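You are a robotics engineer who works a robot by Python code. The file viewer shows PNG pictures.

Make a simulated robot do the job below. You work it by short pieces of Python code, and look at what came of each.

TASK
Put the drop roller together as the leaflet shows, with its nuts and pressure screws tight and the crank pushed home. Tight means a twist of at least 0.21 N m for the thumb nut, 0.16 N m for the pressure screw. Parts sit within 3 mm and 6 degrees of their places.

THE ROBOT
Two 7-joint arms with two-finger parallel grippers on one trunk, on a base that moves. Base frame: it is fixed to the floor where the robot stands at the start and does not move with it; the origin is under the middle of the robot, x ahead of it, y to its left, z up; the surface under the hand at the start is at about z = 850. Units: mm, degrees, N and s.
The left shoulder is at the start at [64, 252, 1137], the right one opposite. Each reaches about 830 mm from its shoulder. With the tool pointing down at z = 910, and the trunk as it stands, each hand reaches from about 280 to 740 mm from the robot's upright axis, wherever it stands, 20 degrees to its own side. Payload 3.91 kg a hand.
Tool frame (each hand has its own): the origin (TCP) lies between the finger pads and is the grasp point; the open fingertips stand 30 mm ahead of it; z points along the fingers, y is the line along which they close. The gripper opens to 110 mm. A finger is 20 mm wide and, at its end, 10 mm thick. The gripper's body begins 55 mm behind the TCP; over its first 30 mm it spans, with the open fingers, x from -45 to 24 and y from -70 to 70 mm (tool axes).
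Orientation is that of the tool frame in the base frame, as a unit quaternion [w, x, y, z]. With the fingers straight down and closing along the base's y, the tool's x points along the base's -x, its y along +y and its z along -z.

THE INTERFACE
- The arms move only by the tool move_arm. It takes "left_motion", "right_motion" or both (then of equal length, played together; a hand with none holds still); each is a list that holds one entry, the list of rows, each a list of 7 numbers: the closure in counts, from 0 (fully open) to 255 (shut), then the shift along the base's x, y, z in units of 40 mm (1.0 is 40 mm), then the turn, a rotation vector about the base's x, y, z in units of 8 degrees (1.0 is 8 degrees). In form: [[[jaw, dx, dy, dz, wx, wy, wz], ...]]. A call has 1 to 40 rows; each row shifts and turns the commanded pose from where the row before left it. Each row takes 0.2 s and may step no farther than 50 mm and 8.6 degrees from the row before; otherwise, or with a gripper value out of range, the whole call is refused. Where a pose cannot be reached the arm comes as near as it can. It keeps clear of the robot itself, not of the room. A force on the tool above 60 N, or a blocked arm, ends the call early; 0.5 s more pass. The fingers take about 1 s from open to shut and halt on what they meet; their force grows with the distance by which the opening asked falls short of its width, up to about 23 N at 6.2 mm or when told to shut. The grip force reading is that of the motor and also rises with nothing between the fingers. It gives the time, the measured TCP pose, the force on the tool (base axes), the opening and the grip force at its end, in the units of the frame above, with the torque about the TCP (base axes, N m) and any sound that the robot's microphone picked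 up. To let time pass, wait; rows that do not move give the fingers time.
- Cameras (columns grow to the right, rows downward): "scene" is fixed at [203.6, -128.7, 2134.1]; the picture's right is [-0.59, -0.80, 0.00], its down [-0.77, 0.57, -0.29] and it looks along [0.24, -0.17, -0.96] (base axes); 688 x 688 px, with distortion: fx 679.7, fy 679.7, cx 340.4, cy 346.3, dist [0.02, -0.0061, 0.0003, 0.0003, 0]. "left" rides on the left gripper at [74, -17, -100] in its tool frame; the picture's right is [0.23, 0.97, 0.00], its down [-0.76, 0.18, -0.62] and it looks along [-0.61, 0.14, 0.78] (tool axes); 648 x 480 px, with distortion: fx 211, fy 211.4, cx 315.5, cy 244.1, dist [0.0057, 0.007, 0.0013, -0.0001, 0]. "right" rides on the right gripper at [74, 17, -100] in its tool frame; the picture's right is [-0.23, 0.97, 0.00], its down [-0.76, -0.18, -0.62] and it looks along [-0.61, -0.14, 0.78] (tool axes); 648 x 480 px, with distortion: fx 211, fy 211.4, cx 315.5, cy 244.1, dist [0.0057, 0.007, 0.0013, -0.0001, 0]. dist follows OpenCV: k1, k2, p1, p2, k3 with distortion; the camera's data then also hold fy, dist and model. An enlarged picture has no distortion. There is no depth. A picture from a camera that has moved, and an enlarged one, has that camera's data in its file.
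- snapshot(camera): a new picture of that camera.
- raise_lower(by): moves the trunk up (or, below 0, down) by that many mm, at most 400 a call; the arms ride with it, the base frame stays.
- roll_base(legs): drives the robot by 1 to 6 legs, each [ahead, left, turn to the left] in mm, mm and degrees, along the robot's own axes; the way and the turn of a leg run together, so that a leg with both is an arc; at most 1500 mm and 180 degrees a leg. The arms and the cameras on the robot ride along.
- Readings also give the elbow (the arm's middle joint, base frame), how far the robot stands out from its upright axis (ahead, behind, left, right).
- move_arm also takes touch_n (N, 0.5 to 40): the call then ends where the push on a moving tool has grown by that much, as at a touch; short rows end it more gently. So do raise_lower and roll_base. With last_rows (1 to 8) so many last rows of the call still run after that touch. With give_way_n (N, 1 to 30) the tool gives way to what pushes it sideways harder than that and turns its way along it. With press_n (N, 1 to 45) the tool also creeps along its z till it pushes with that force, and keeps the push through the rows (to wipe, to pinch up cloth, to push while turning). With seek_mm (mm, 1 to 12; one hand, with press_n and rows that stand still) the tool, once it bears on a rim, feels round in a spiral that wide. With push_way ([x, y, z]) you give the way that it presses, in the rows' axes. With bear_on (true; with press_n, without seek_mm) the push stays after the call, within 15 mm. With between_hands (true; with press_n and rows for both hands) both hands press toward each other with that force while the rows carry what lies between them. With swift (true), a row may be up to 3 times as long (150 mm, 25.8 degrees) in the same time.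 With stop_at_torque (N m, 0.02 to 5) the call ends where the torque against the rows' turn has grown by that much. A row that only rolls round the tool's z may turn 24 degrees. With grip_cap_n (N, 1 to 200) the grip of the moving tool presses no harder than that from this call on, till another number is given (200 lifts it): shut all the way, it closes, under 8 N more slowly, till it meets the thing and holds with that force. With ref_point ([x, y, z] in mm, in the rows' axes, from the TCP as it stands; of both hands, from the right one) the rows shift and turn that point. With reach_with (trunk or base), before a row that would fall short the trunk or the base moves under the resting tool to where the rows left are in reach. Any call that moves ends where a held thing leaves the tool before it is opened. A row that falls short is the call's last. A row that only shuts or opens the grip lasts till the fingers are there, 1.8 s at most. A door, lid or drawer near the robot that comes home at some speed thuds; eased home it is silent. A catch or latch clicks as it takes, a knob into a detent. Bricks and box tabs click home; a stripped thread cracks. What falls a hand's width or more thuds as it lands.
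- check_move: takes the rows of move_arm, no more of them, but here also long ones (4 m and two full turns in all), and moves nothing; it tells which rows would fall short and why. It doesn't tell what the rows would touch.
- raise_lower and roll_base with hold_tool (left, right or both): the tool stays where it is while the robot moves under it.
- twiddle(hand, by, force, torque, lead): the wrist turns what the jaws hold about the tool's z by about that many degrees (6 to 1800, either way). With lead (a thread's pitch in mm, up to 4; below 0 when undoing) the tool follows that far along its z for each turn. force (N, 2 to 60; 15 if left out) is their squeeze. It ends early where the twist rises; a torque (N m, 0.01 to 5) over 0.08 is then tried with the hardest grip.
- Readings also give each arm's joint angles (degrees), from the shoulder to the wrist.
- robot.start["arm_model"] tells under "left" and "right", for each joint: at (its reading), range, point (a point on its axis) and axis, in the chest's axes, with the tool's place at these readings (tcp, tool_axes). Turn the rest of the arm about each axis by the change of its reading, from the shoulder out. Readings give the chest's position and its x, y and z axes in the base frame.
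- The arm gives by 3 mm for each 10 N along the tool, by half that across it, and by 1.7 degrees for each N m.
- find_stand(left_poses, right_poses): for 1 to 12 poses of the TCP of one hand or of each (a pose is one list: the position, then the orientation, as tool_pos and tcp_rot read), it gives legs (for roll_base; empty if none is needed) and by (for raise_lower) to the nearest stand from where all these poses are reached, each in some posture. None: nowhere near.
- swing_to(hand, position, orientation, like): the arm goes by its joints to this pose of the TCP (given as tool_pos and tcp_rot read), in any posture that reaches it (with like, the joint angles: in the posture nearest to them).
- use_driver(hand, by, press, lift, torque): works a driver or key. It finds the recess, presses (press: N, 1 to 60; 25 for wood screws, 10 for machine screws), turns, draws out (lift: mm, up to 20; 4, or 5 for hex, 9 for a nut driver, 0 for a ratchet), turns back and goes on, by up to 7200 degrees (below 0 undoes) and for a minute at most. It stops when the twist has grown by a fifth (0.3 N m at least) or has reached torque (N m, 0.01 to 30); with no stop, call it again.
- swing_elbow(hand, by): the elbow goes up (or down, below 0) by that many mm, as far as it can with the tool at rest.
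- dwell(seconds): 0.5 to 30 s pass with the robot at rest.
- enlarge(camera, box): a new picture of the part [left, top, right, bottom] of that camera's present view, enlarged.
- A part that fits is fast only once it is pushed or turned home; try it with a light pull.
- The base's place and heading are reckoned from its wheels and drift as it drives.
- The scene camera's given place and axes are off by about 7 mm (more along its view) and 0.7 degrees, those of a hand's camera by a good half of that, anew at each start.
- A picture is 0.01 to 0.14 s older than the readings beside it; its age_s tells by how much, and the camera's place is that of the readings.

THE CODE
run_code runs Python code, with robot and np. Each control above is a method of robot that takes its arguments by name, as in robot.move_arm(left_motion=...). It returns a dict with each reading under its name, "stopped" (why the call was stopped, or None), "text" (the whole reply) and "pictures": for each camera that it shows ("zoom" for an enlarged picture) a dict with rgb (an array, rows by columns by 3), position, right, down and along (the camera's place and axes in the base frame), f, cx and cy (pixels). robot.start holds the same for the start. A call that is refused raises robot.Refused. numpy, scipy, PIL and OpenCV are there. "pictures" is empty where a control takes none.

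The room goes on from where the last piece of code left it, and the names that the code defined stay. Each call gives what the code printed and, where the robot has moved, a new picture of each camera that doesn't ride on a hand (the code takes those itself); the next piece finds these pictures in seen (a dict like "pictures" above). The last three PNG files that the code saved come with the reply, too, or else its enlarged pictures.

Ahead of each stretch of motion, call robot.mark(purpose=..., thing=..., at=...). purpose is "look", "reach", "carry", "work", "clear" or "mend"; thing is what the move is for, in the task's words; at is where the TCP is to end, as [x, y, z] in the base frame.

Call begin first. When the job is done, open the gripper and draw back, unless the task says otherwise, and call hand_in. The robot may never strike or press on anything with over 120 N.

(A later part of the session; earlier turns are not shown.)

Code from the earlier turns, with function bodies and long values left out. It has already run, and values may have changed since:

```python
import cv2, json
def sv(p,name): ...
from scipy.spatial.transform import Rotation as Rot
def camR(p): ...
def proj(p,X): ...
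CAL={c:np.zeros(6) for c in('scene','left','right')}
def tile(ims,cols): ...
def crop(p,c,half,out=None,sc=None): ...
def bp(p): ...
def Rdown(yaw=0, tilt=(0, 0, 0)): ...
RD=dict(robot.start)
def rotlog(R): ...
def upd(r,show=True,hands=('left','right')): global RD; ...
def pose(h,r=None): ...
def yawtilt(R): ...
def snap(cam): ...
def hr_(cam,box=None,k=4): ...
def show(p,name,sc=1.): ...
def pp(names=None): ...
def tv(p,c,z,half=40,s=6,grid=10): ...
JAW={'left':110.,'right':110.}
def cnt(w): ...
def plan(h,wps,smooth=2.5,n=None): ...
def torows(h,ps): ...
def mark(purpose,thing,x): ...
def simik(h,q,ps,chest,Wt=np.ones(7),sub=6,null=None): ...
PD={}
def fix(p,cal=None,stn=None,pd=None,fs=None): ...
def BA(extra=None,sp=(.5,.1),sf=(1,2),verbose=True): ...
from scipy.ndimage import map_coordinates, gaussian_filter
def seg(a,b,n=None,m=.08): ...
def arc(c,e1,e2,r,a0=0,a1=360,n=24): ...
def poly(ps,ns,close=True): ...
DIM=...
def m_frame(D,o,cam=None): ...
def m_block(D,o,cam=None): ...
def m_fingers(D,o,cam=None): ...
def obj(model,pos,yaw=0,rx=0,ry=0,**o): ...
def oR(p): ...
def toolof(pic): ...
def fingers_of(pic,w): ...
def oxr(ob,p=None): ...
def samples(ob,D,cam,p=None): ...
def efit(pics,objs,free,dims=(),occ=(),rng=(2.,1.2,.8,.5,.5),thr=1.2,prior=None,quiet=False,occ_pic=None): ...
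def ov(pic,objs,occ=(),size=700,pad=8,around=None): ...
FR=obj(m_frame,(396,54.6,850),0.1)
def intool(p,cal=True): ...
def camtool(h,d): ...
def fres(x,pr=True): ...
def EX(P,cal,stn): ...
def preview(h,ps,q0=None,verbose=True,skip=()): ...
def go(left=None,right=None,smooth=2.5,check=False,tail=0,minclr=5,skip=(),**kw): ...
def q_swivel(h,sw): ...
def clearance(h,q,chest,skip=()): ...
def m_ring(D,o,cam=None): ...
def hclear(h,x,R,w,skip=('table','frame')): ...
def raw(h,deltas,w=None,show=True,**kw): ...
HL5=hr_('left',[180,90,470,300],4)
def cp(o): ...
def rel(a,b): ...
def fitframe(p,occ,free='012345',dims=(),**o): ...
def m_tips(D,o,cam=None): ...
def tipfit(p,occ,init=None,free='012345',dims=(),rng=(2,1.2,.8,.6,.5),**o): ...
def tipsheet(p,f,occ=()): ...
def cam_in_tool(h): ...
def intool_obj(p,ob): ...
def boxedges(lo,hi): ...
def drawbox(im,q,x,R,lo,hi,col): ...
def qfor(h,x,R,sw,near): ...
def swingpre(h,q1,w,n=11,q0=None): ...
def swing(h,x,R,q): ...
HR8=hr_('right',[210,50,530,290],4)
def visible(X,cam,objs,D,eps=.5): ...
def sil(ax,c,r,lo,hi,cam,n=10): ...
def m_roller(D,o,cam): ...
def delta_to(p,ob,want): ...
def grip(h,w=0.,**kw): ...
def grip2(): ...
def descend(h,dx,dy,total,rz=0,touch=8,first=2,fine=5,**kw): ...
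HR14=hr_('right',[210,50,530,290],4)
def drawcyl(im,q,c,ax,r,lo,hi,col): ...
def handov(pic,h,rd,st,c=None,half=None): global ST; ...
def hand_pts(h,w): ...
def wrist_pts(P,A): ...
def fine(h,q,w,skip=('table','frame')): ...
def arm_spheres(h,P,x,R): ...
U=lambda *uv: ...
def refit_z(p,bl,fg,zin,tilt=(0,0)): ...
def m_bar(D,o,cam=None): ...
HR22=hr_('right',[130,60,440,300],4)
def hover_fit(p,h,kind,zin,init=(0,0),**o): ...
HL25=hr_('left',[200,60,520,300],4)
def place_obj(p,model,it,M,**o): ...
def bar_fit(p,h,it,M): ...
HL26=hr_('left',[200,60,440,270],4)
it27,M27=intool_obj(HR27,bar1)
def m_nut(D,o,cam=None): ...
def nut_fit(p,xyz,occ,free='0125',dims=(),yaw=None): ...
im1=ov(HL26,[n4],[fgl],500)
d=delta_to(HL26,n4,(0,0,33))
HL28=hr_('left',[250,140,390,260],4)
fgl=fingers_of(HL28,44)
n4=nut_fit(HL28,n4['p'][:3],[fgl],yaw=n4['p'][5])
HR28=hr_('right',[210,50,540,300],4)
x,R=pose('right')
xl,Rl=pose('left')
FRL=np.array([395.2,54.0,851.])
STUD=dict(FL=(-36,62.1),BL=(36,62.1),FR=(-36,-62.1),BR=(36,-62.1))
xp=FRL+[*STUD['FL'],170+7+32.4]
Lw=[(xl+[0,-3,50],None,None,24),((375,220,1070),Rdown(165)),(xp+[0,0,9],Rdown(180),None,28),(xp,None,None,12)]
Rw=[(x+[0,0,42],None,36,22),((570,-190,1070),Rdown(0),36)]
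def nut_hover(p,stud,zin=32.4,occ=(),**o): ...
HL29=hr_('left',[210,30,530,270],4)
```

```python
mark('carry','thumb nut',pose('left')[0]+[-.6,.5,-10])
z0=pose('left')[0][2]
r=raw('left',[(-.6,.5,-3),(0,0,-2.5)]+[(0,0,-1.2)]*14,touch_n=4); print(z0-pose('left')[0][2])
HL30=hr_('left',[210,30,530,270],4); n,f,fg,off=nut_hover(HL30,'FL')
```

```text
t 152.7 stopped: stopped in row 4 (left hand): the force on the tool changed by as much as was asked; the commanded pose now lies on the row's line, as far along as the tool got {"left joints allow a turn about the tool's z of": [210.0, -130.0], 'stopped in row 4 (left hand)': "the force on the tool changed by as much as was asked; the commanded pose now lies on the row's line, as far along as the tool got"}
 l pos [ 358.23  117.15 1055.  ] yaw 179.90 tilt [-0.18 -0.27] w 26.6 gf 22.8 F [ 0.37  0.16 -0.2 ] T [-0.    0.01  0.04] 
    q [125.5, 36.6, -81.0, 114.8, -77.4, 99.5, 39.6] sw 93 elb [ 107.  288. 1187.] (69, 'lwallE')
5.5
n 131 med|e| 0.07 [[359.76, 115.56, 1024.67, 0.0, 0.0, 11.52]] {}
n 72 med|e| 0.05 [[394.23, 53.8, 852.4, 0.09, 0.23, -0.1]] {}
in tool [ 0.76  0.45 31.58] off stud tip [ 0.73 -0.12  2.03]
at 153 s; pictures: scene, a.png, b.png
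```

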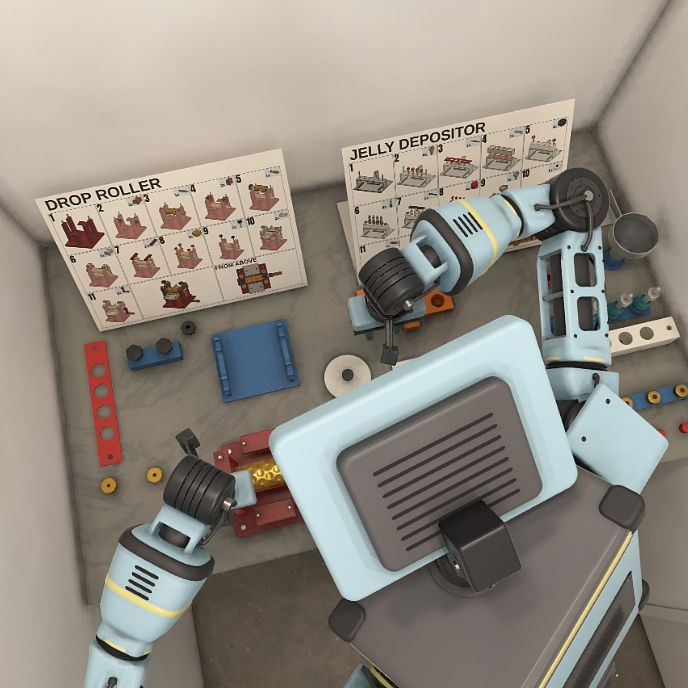

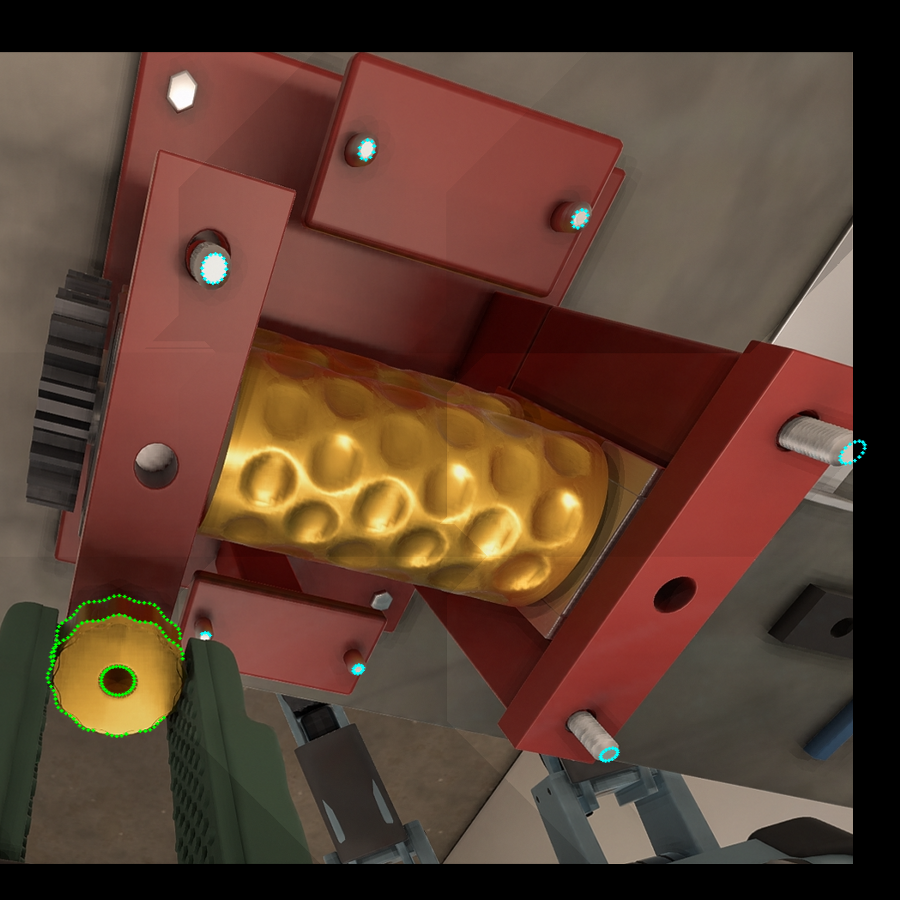

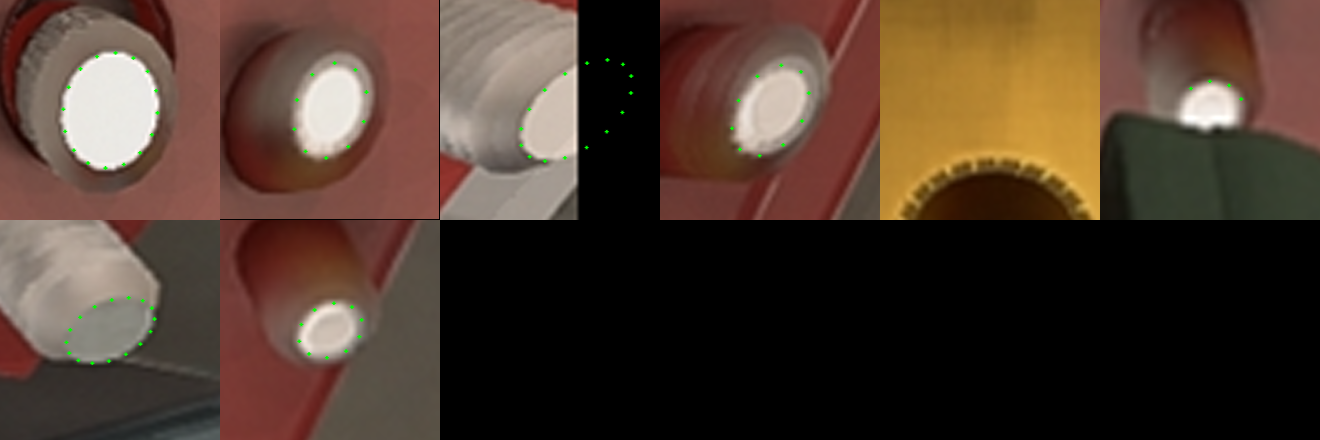

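```python
def roll_rows(h,deg,step=20):
    n=int(np.ceil(abs(deg)/step)); z=pose(h)[1].apply([0,0,1.]); return [(0,0,0,*(z*deg/n))]*n
mark('work','thumb nut',pose('left')[0])
z0=pose('left')[0][2]
r=raw('left',[(0,0,0)]*3+roll_rows('left',195)+[(0,0,0)]*2,press_n=5); print(z0-pose('left')[0][2]); print(r['text'])
HL31=hr_('left',[120,60,440,300],4); show(HL31,'a.png')
```

```text
t 156.2 stopped: None {'left_mean force': [-0.9, 0.06, 4.57], 'right_mean force': [0.14, -0.02, 0.01], "left joints allow a turn about the tool's z of": [20.0, -330.0]}
 l pos [ 358.39  117.55 1055.  ] yaw -15.21 tilt [-0.65 -0.62] w 26.6 gf 22.8 F [ 0.17 -0.15  3.8 ] T [-0.02  0.04  0.02] 
    q [113.6, 34.2, -66.8, 114.8, -83.1, 109.6, -153.9] sw 105 elb [ 121.  286. 1135.] (67, 'lwallE')
0.0
time: 156.2
left_tool_pos: [375.6, -30.7, 1055.0]
left_tcp_rot: [0.005, 0.327, 0.945, -0.006]
left_wrist_force: [0.1, -0.2, 3.8]
left_mean force: [-0.9, 0.06, 4.57]
left_torque: [0.0, 0.04, 0.02]
left_gripper_width: 26.6
left_grip_force: 22.8
left_joint angles: [113.6, 34.2, -66.8, 114.8, -83.1, 109.6, -153.9]
left_elbow: [225.3, 218.2, 1134.1]
right_tool_pos: [450.0, -398.0, 1068.9]
right_tcp_rot: [-0.001, 0.199, 0.98, 0.002]
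right_wrist_force: [0.2, -0.4, 0.3]
right_mean force: [0.14, -0.02, 0.01]
right_torque: [-0.06, 0.0, 0.02]
right_gripper_width: 35.6
right_grip_force: 0.0
right_joint angles: [135.6, 56.5, -88.5, 124.8, -71.2, 97.9, -70.2]
right_elbow: [403.1, -699.2, 1206.7]
left joints allow a turn about the tool's z of: [20.0, -330.0]
trunk travel left (down, up): [-402.0, 113.0]
robot x, y, heading: [7.8, -284.8, 16.9]
stands out: [487.0, 291.0, 489.0, 577.0]
chest position: [49.5, -271.3, 1147.6]
chest axes: [[0.8546, 0.2622, -0.4483], [-0.2933, 0.956, 0.0], [0.4286, 0.1314, 0.8939]]
at 156 s; pictures: scene, a.png
```

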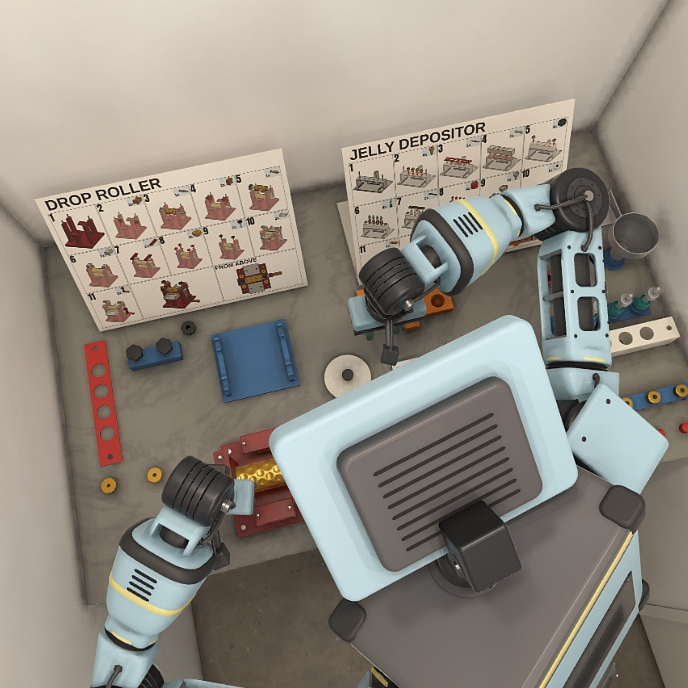

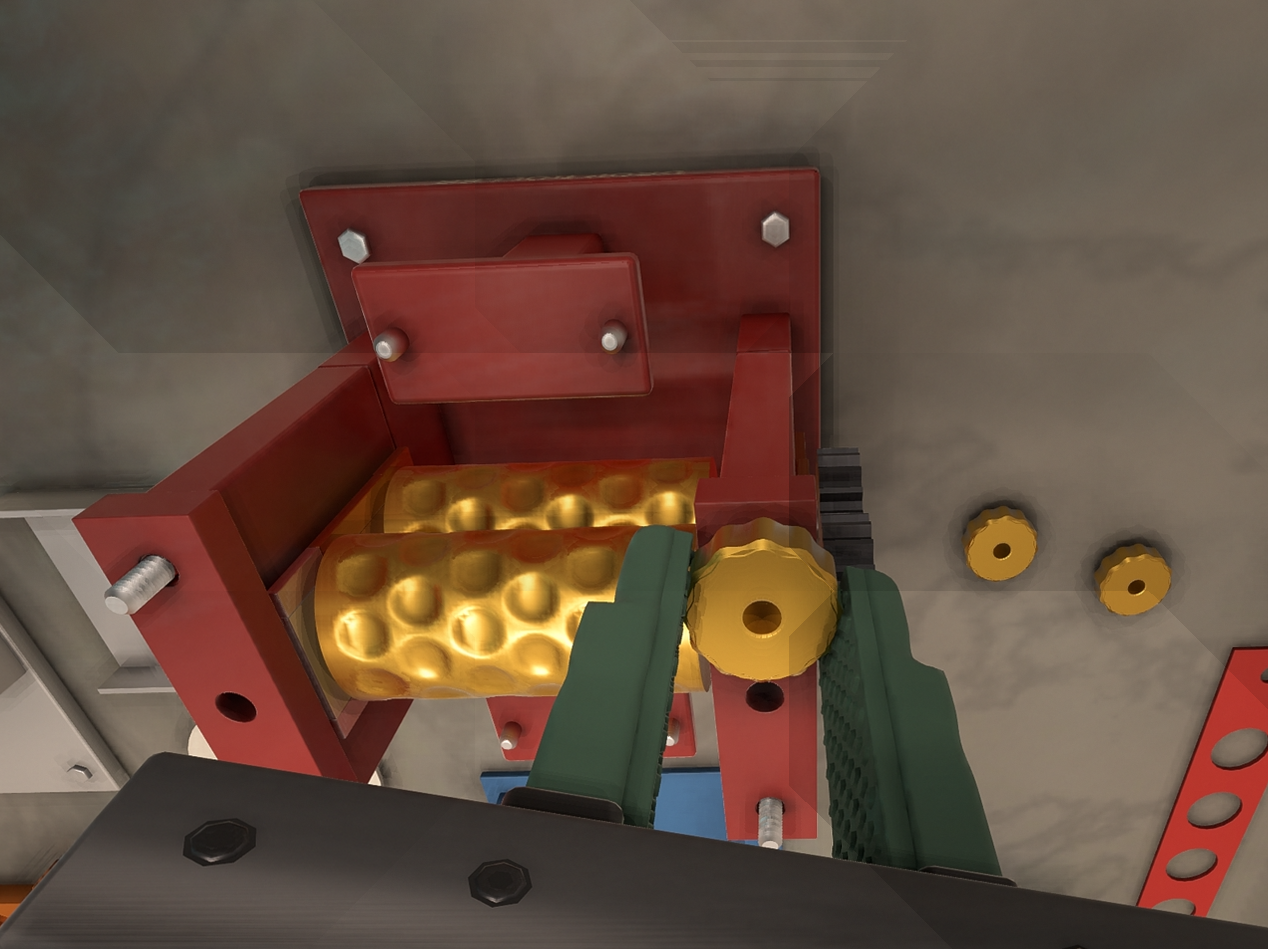

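```python
n,f,fg,off=nut_hover(HL31,'FL')
n2=cp(n); efit([HL31],[n2],['012345'],occ=[fg],rng=(.8,.6,.4,.4),dims=()); print(rel(n2,f),intool_obj(HL31,n2))
sv(ov(HL31,[n],[fg],800,pad=30),'a.png')
```

```text
n 124 med|e| 0.07 [[358.55, 116.4, 1024.91, 0.0, 0.0, -3.31]] {}
n 41 med|e| 0.13 [[395.12, 55.66, 851.64, 0.02, -0.04, 0.38]] {}
in tool [ 1.28  0.44 30.77] off stud tip [-0.05 -1.07  3.28]
n 121 med|e| 0.05 [[358.93, 116.3, 1024.51, -0.65, -1.09, -3.46]] {}
(array([-35.67,  60.93, 172.87]), array([-0.64, -1.07, -3.84])) (array([ 0.89,  0.45, 31.18]), array([[-0.98,  0.2 ,  0.01],
       [ 0.2 ,  0.98, -0.  ],
       [-0.01,  0.  , -1.  ]]))
at 156 s; pictures: b.png, a.png
```

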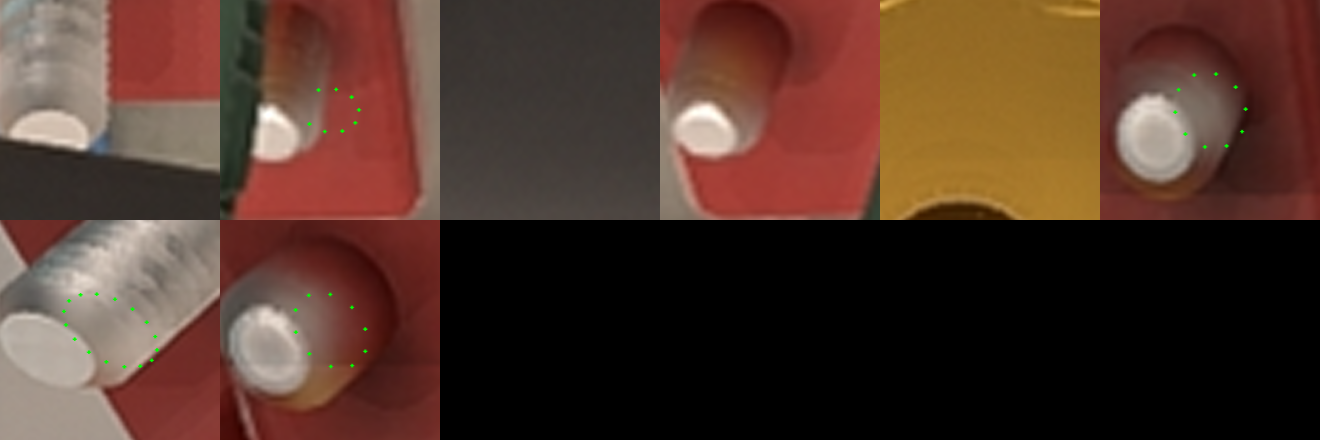

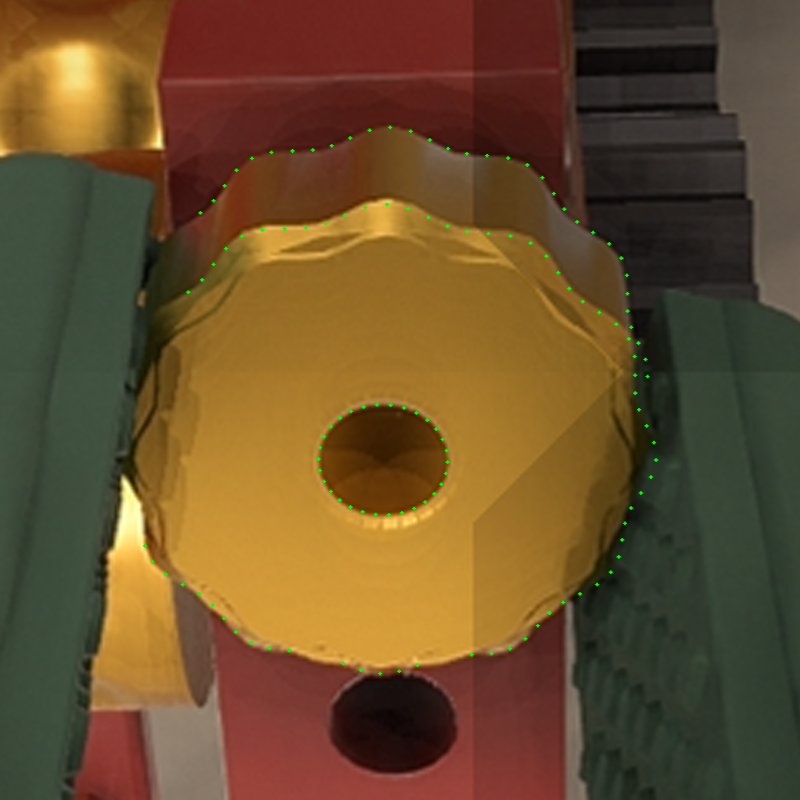

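```python
def prep(p):
    if 'sm' not in p: p['sm']=gaussian_filter(p['rgb'].astype(np.float32)**.6*9,(1.2,1.2,0))
    if 'gx' not in p: p['gx']=np.stack([cv2.Sobel(p['sm'][...,c],cv2.CV_32F,1,0) for c in range(3)],-1); p['gy']=np.stack([cv2.Sobel(p['sm'][...,c],cv2.CV_32F,0,1) for c in range(3)],-1)
def coarse(p,ob,occ,R=5,step=.4,zs=(0,)):
    prep(p); q=bp(p); X,T=samples(ob,DIM,q['position']); v=visible(X,q['position'],[ob]+list(occ),DIM); X,T=X[v],T[v]; H,W_=p['rgb'].shape[:2]
    t=proj(q,X+.1*T)-proj(q,X); t/=np.linalg.norm(t,axis=1)[:,None]+1e-9; best=(-1,None)
    for dz in zs:
      for a in np.arange(-R,R+.01,step):
        for b in np.arange(-R,R+.01,step):
            uv=np.round(proj(q,X+[a,b,dz])).astype(int); ok=(uv[:,0]>0)&(uv[:,0]<W_)&(uv[:,1]>0)&(uv[:,1]<H); u=uv[ok]
            g=np.linalg.norm(-p['gx'][u[:,1],u[:,0]]*t[ok,1:]+p['gy'][u[:,1],u[:,0]]*t[ok,:1],axis=1); s=np.sqrt(np.minimum(g,80)).sum()
            if s>best[0]: best=(s,np.array([a,b,dz]))
    ob['p'][:3]+=best[1]; return best
def tipfit(p,occ,init=None,free='012345',dims=(),rng=None,quiet=False,**o):
    f=cp(init or FR); f['model']=m_tips; f['o']=o; coarse(p,f,occ,zs=(-2,0,2))
    efit([p],[f],[free],occ=occ,dims=dims,rng=(1.2,.9,.7,.5,.5),quiet=quiet,prior=[{'0':2,'1':2,'2':1.5,'3':.3,'4':.3,'5':.5}[k] for k in free]+[.3]*len(dims)); return f
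FR['p'][:]=(395.6,54.6,851,0,0,-.1)
def pin(p,f):
    """make picture p see the frame at its canonical pose"""
    q=bp(p); T=oR(FR['p'])@oR(f['p']).T; pos=T@(q['position']-f['p'][:3])+FR['p'][:3]; C=T@camR(q).T
    PD[p['id']]=np.zeros(6); q0=bp(dict(p,id=None)); cal=CAL[p['cam']]; Cn=camR(q0).T@Rot.from_rotvec(np.radians(cal[3:])).as_matrix().T
    PD[p['id']]=np.r_[Cn.T@(pos-q0['position']),np.degrees(rotlog(Cn.T@C))-cal[3:]]
n,f,fg,off=nut_hover(HL31,'FL'); f31=f
for p,h in((HL5,'left'),(HL25,'left'),(HL31,'left'),(HR8,'right'),(HR14,'right'),(HR22,'right'),(HL30,'left')):
    ff=f31 if p is HL31 else tipfit(p,[fingers_of(p,24)]); pin(p,ff)
nn=obj(m_nut,(437.5,204.5,850),0,N=12); nn=nut_fit(HL25,nn['p'][:3],[],free='015')
ps_=[HL5,HL25,HL31,HR8,HR14,HR22]; efit(ps_,[nn],['0125'],dims=('nr','na','nh','ni'),rng=(2,1.2,.8,.5),occ=[FR])
sv(tile([ov(p,[nn],[FR],330) for p in ps_],3),'a.png')
```

```text
n 124 med|e| 0.07 [[358.55, 116.4, 1024.91, 0.0, 0.0, -3.31]] {}
n 36 med|e| 0.05 [[395.75, 52.03, 852.24, -0.18, 0.06, -0.1]] {}
in tool [ 1.28  0.44 30.77] off stud tip [-1.5   1.66  2.84]
n 78 med|e| 0.05 [[394.08, 54.86, 851.82, 0.25, 0.01, -0.19]] {}
n 74 med|e| 0.05 [[394.78, 53.16, 851.12, 0.18, 0.06, -0.07]] {}
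n 77 med|e| 0.06 [[395.3, 55.63, 851.65, -0.02, 0.14, -0.1]] {}
n 78 med|e| 0.05 [[396.73, 53.98, 852.24, -0.01, 0.1, -0.19]] {}
n 67 med|e| 0.08 [[395.78, 55.61, 852.58, -0.05, -0.19, -0.02]] {}
n 80 med|e| 0.06 [[394.22, 53.74, 852.36, 0.07, 0.24, -0.1]] {}
n 107 med|e| 0.29 [[437.69, 205.78, 850.0, 0.0, 0.0, 35.81]] {}
n 774 med|e| 0.18 [[437.63, 205.52, 848.69, 0.0, 0.0, 27.83]] {'nr': 13.65, 'na': 0.31, 'nh': 14.35, 'ni': 3.22}
at 156 s; pictures: b.png, a.png
```

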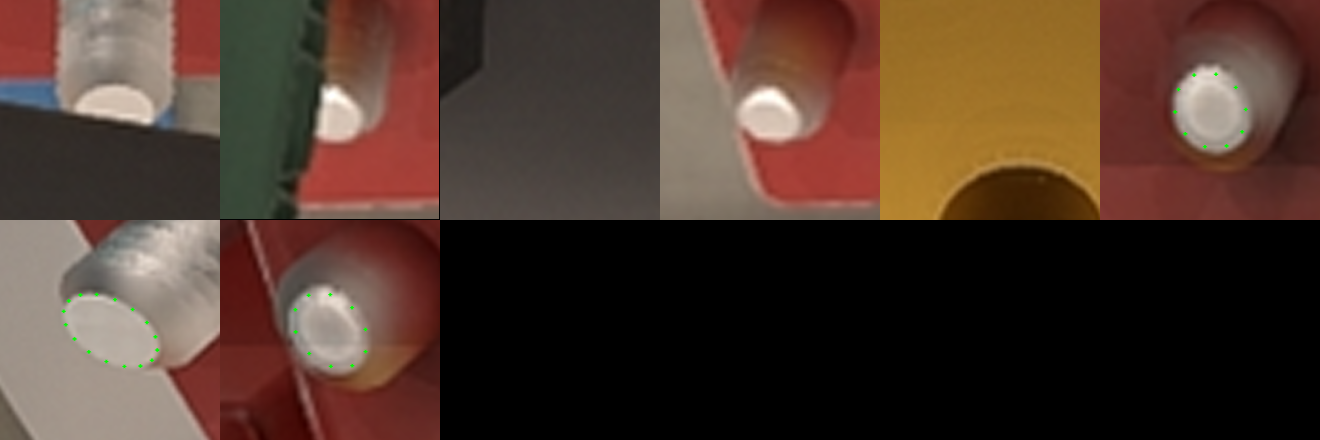

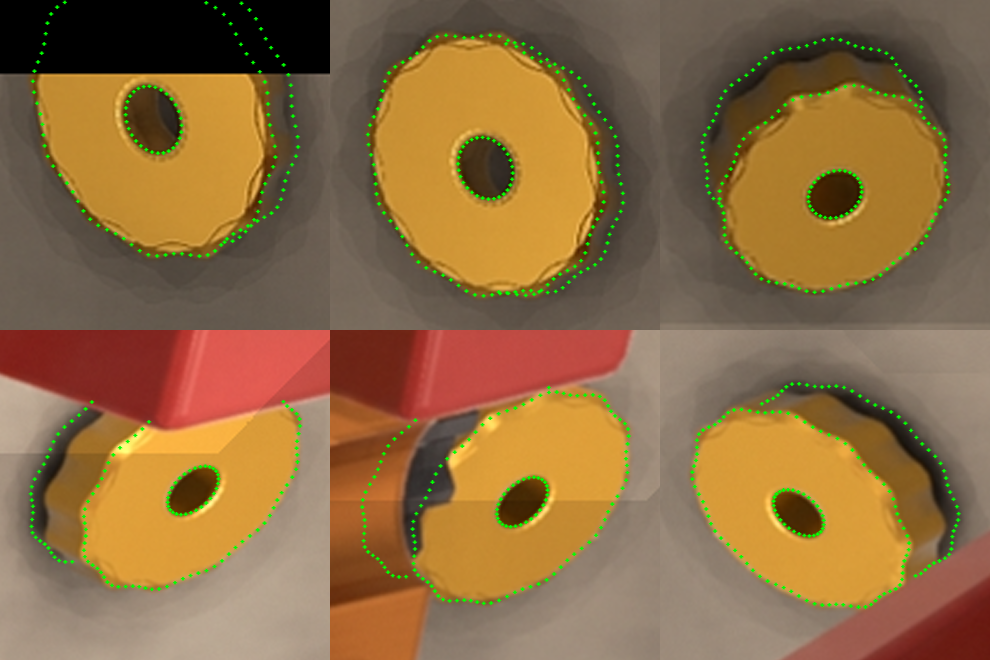

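```python
import inspect
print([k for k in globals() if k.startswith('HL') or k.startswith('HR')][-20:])
print(RD['text'] if 'text' in RD else '')
for n in ['HL28','HL29','HL30','HL31']:
    if n in globals(): p=globals()[n]; print(n,p['rgb'].shape,toolof(p)[0],yawtilt(toolof(p)[1]))
p=HL31; q=bp(p); c=proj(q,np.array([[359.6,116.7,1026.]]))[0]; a=crop(q,c,170,sc=2.8)['rgb']
p=HL30; q=bp(p); c=proj(q,np.array([[359.6,116.7,1026.]]))[0]; b=crop(q,c,170,sc=2.8)['rgb']
sv(np.hstack([b,a]),'a.png')
```

```text
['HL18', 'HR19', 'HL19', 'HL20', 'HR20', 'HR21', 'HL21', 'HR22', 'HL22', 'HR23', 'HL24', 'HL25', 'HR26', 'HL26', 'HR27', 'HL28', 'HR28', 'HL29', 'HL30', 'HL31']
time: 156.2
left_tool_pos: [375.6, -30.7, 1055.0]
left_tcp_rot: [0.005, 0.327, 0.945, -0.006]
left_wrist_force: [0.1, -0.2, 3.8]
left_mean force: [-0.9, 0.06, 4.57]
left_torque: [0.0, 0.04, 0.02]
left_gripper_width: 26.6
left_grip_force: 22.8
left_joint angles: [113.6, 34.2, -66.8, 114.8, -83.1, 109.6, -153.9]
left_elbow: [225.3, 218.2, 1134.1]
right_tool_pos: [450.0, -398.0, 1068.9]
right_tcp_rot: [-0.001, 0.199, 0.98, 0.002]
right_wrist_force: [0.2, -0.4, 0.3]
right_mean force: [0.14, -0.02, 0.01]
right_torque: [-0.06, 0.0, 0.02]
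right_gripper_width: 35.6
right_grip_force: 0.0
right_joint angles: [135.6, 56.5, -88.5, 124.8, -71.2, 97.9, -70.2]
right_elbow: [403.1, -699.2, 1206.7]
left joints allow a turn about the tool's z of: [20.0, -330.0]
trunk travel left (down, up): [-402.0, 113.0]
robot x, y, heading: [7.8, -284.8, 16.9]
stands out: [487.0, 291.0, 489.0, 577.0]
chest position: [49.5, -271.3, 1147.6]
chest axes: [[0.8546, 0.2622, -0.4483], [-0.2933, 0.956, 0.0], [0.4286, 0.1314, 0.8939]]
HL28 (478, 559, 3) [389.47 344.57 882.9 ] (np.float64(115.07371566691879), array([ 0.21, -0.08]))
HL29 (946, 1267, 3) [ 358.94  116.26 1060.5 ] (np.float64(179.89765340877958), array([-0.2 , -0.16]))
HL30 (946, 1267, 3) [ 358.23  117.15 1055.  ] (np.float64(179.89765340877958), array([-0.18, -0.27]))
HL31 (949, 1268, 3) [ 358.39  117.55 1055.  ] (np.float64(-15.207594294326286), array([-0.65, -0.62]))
at 156 s; pictures: a.png
```

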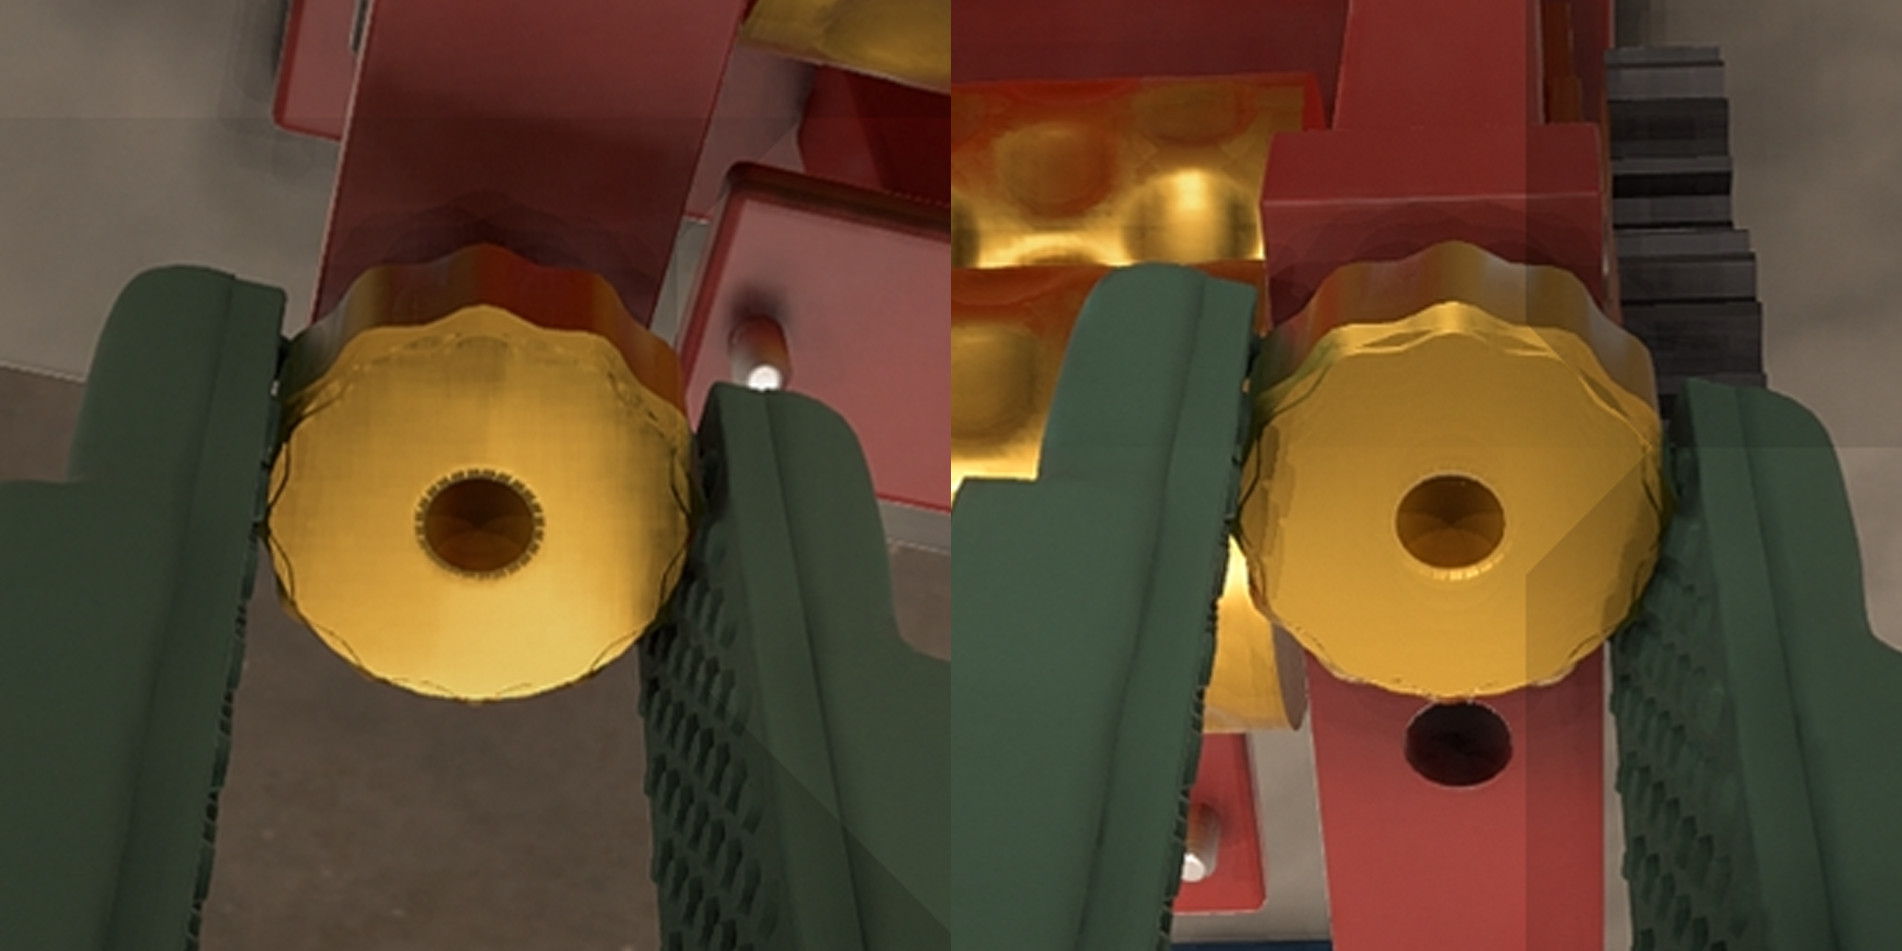

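```python
ims=[]
for p in (HL30,HL31):
    DIM['nh']=10.5
    fg=fingers_of(p,26.6); n0=place_obj(p,m_nut,[0,0,33.5],np.diag([1.,-1,-1]),N=12)
    n=nut_fit(p,n0['p'][:3],[fg],dims=('nh',))
    print('in tool',intool_obj(p,n)[0],'rel',rel(n,FR)[0]-[*STUD['FL'],170], 'top z',n['p'][2]+DIM['nh'])
    ims.append(ov(p,[n],[fg],900))
sv(np.hstack(ims),'a.png')
```

```text
n 134 med|e| 0.10 [[362.68, 117.1, 1026.92, 0.0, 0.0, 11.56]] {'nh': 9.93}
in tool [ 3.05  0.01 27.76] rel [2.97 0.35 5.92] top z 1036.8538505196614
n 115 med|e| 0.16 [[357.24, 118.53, 1026.07, 0.0, 0.0, 11.97]] {'nh': 9.61}
in tool [ 2.23  0.28 28.52] rel [-2.48  1.76  5.07] top z 1035.6821029666305
Traceback (most recent call last):
  File "code96", line 9, in <module>
    sv(np.hstack(ims),'a.png')
       ~~~~~~~~~^^^^^
ValueError: all the input array dimensions except for the concatenation axis must match exactly, but along dimension 0, the array at index 0 has size 899 and the array at index 1 has size 900
at 156 s; pictures: none, as the robot has not moved
```

```python
DIM.update(nr=14.2,nh=10.3,ni=3.35)
mark('work','thumb nut',(358.4,117.6,1057.5))
r=raw('left',[(0,0,1.25),(0,0,1.25),(0,0,0),(0,0,0),(0,0,0)])
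print(r['left_mean force'])
```

```text
t 157.3 stopped: None {'left_mean force': [-0.23, -0.09, -0.48], 'right_mean force': [-0.32, -0.22, 0.03], "left joints allow a turn about the tool's z of": [20.0, -330.0]}
 l pos [ 358.85  116.98 1055.3 ] yaw -15.10 tilt [-0.42 -0.6 ] w 26.6 gf 23.0 F [-0.33 -0.25 -0.3 ] T [ 0.01 -0.02 -0.02] 
    q [117.1, 35.1, -70.6, 114.7, -81.2, 106.9, -154.0] sw 102 elb [ 117.  287. 1148.] (68, 'lwallE')
[-0.23, -0.09, -0.48]
at 157 s; pictures: scene
```

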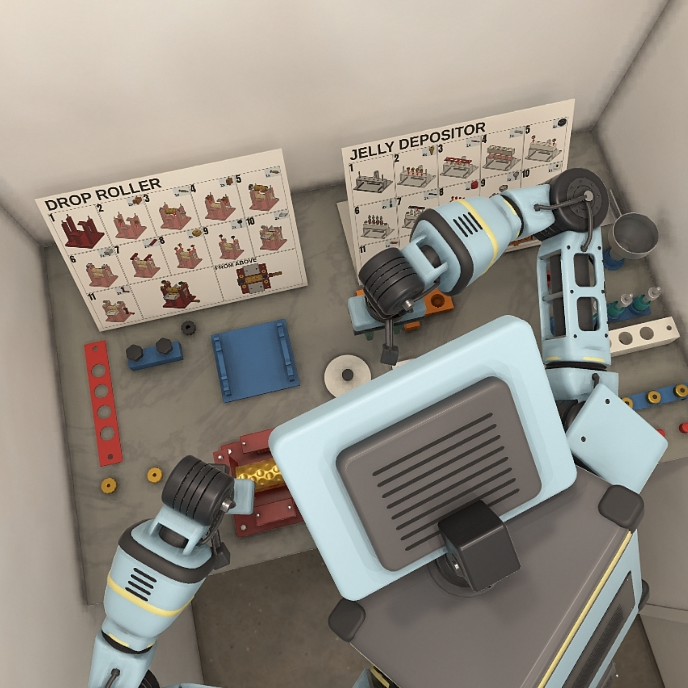

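```python
r=raw('left',[(0,0,1.5),(0,0,0),(0,0,0),(0,0,0)])
print(r['left_mean force'])
```

```text
t 158.2 stopped: None {'left_mean force': [-0.05, -0.16, -0.57], 'right_mean force': [-0.24, 0.31, -0.18], "left joints allow a turn about the tool's z of": [20.0, -330.0]}
 l pos [ 358.72  117.03 1058.8 ] yaw -15.10 tilt [-0.42 -0.6 ] w 26.6 gf 22.8 F [-0.1 -0.8 -0.6] T [ 0.02 -0.    0.02] 
    q [118.8, 35.4, -72.1, 114.6, -80.2, 105.7, -154.2] sw 100 elb [ 115.  289. 1156.] (68, 'lwallE')
[-0.05, -0.16, -0.57]
at 158 s; pictures: scene
```

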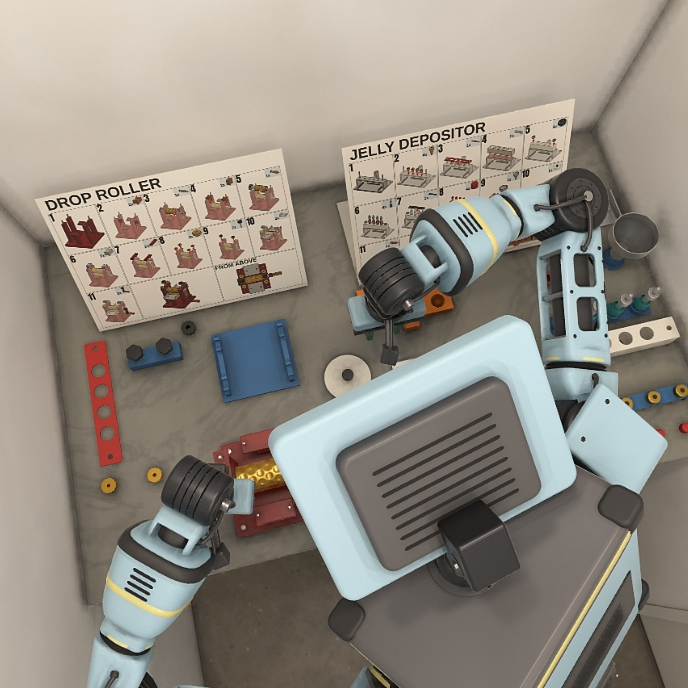

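```python
HL32=hr_('left',[0,0,648,480],3)
sv(HL32['rgb'],'a.png'); print(HL32['rgb'].shape)
```

```text
(1329, 1792, 3)
at 158 s; pictures: a.png
```

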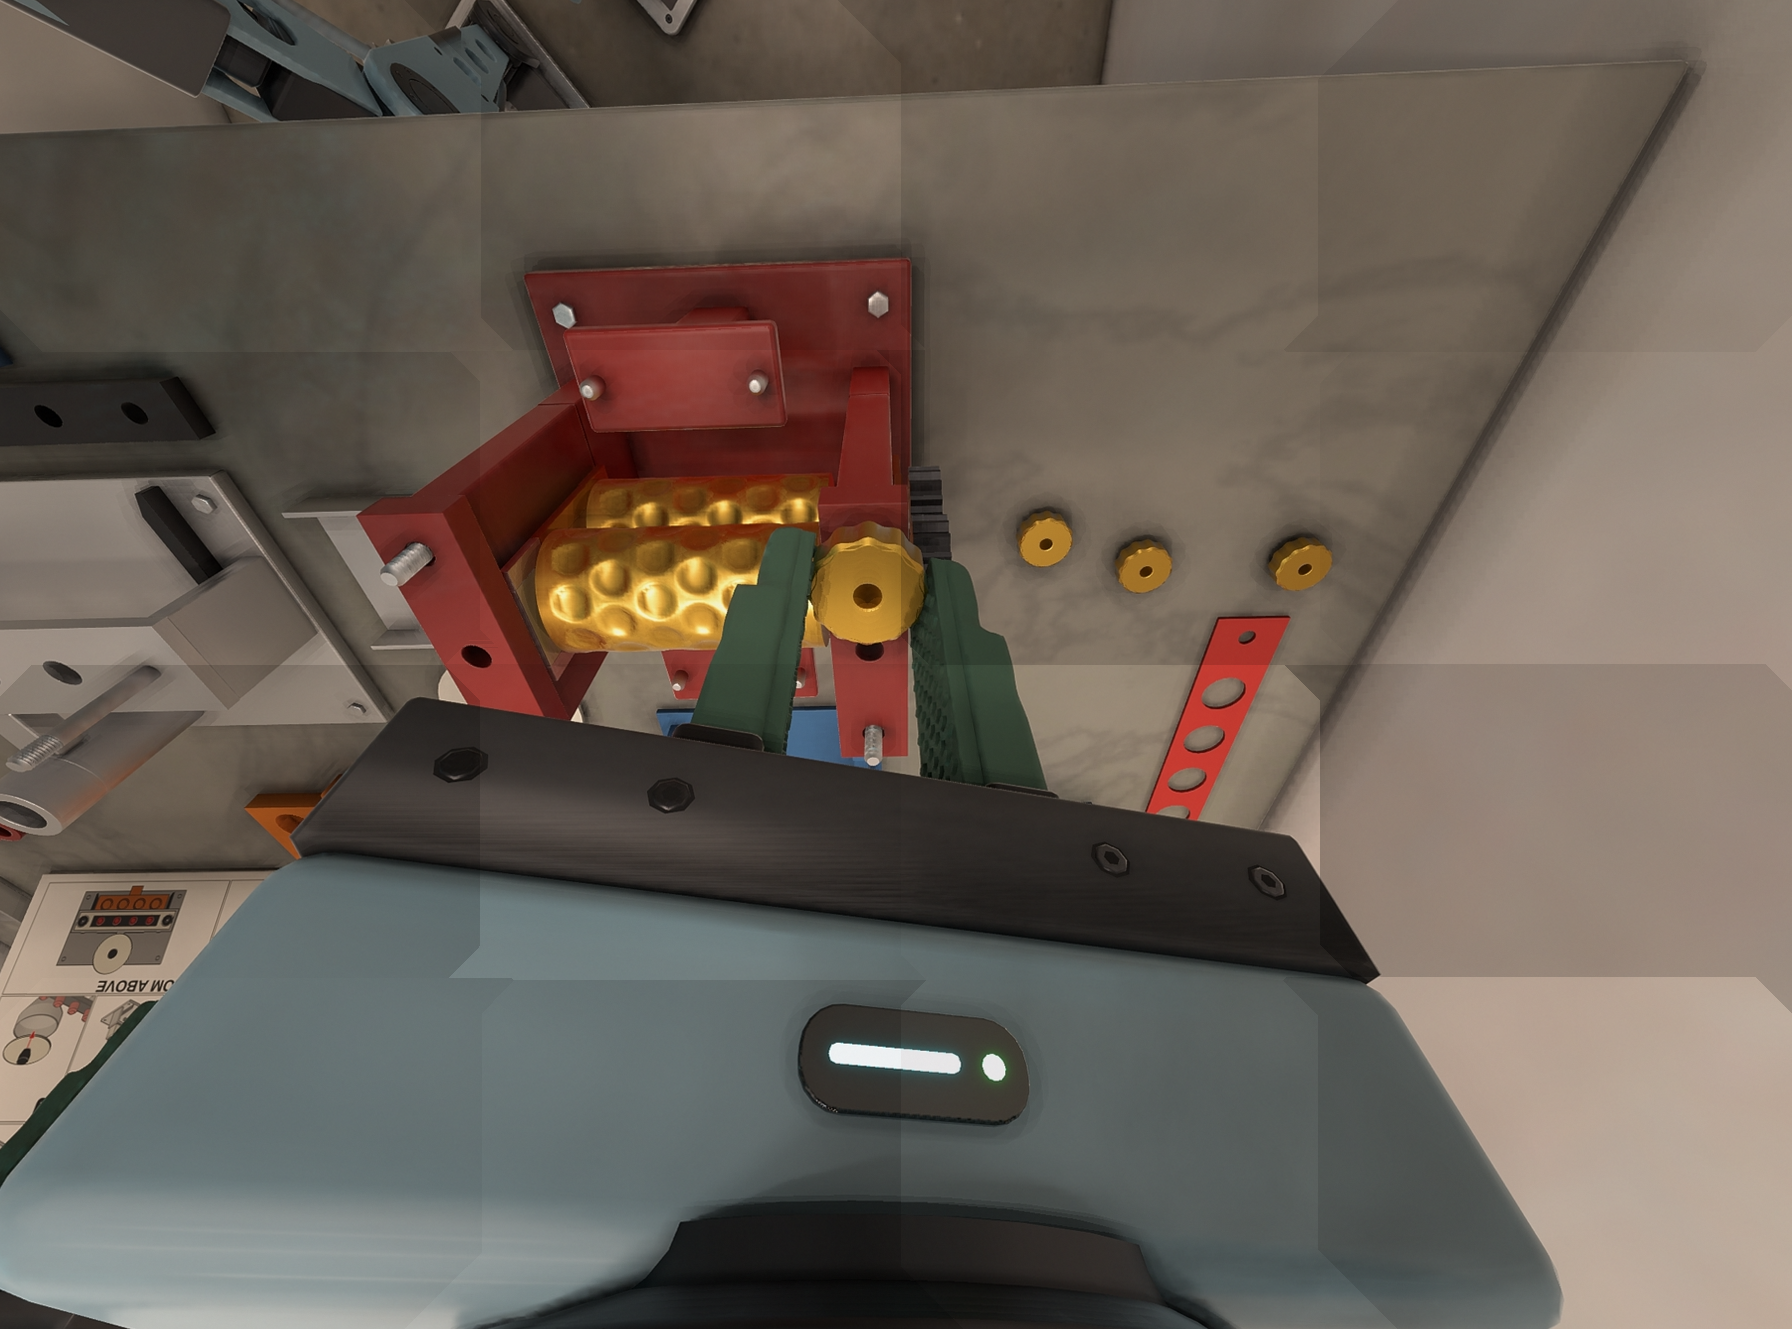

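```python
HL33=hr_('left',[120,70,480,290],6)
p=HL33; fg=fingers_of(p,26.6); n0=place_obj(p,m_nut,[0,0,33.],np.diag([1.,-1,-1]),N=12)
n=nut_fit(p,n0['p'][:3],[fg],dims=())
f=tipfit(p,[fg,n]); print('in tool',intool_obj(p,n)[0],'off',rel(n,f)[0]-[*STUD['FL'],170])
sv(tipsheet(p,f,[fg,n]),'b.png'); pin(p,f)
ns=[]
for xy in [(437.6,205.3),(456.2,260.6),(457.4,344.8)]:
    ns.append(nut_fit(p,[*xy,850.7],[fg],free='015'))
n=nut_fit(p,place_obj(p,m_nut,[0,0,33.],np.diag([1.,-1,-1]),N=12)['p'][:3],[fg])
def hs(ims):
    H=max(i.shape[0] for i in ims); return np.hstack([np.pad(i,((0,H-i.shape[0]),(0,0),(0,0))) for i in ims])
sv(hs([ov(p,[k],[fg],480) for k in ns+[n]]),'a.png')
```

```text
n 130 med|e| 0.12 [[358.88, 117.44, 1027.03, 0.0, 0.0, 26.97]] {}
n 44 med|e| 0.07 [[396.34, 52.74, 851.53, -0.3, -0.11, -0.13]] {}
in tool [ 1.36  0.49 30.65] off [-1.28  1.59  5.91]
n 134 med|e| 0.13 [[438.72, 206.14, 850.7, 0.0, 0.0, 28.73]] {}
n 157 med|e| 0.17 [[456.73, 262.58, 850.7, 0.0, 0.0, 23.95]] {}
n 160 med|e| 0.13 [[457.88, 347.89, 850.7, 0.0, 0.0, 10.77]] {}
n 141 med|e| 0.10 [[358.42, 118.33, 1026.96, 0.0, 0.0, -2.84]] {}
at 158 s; pictures: b.png, a.png
```

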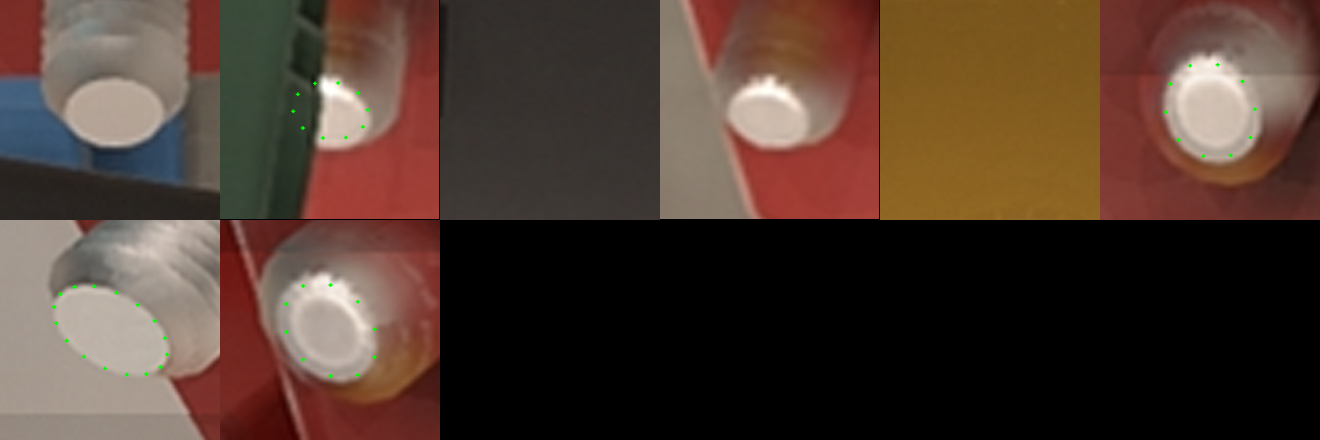

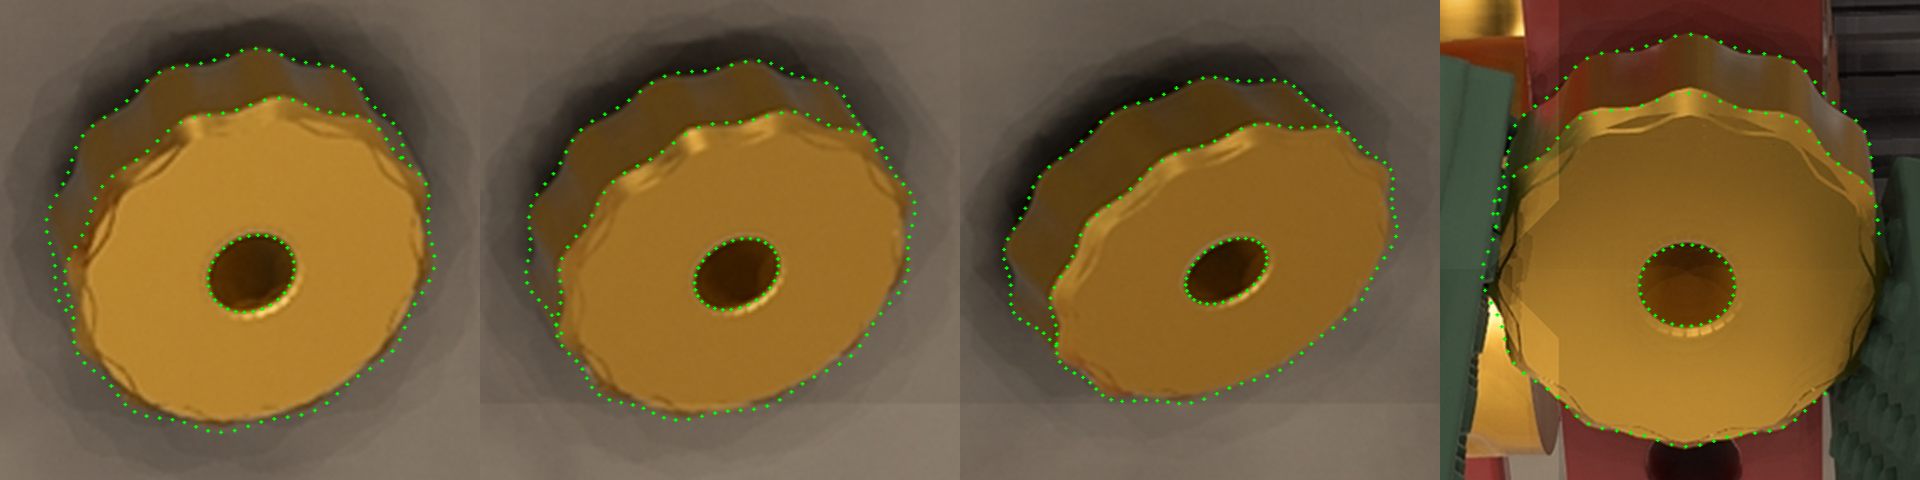

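```python
def m_nuttop(D,o,cam=None):
    E,Bx=m_nut(D,o,cam); return [E[0],E[2]],Bx
DIM.update(nr=13.65,nh=10.,ni=3.22,na=.31)
p=HL33
for k in ns:
    k['p'][2]=853.
    efit([p],[k],['015'],occ=[fg],rng=(1.5,1,.6,.4),quiet=True,prior=[3,3,10])
efit([p],ns,['015']*3,occ=[fg],dims=('nr','nh','ni','na'),rng=(.6,.4,.4),prior=[3,3,10]*3+[1,.05,1,1])
n=nut_fit(p,place_obj(p,m_nut,[1.5,0,30.],np.diag([1.,-1,-1]),N=12)['p'][:3],[fg]); print(intool_obj(p,n)[0])
ims=[tv(p,k['p'][:2],k['p'][2]+DIM['nh']-.7,18,13,grid=0) for k in ns+[n]]
for im in ims:
    c=int(18*13); cv2.circle(im,(c,c),14*13,(0,255,0),1,cv2.LINE_AA); cv2.circle(im,(c,c),int(3.2*13),(0,255,0),1,cv2.LINE_AA)
sv(hs(ims),'b.png')
sv(hs([ov(p,[k],[fg],480) for k in ns+[n]]),'a.png')
```

```text
n 475 med|e| 0.07 [[437.4, 205.58, 853.0, 0.0, 0.0, 27.53], [455.36, 261.56, 853.0, 0.0, 0.0, 26.43], [456.52, 346.21, 853.0, 0.0, 0.0, 9.44]] {'nr': 13.81, 'nh': 10.03, 'ni': 3.25, 'na': 0.36}
n 142 med|e| 0.10 [[356.23, 118.47, 1030.75, 0.0, 0.0, 27.25]] {}
[ 3.49  0.01 26.79]
at 158 s; pictures: b.png, a.png
```

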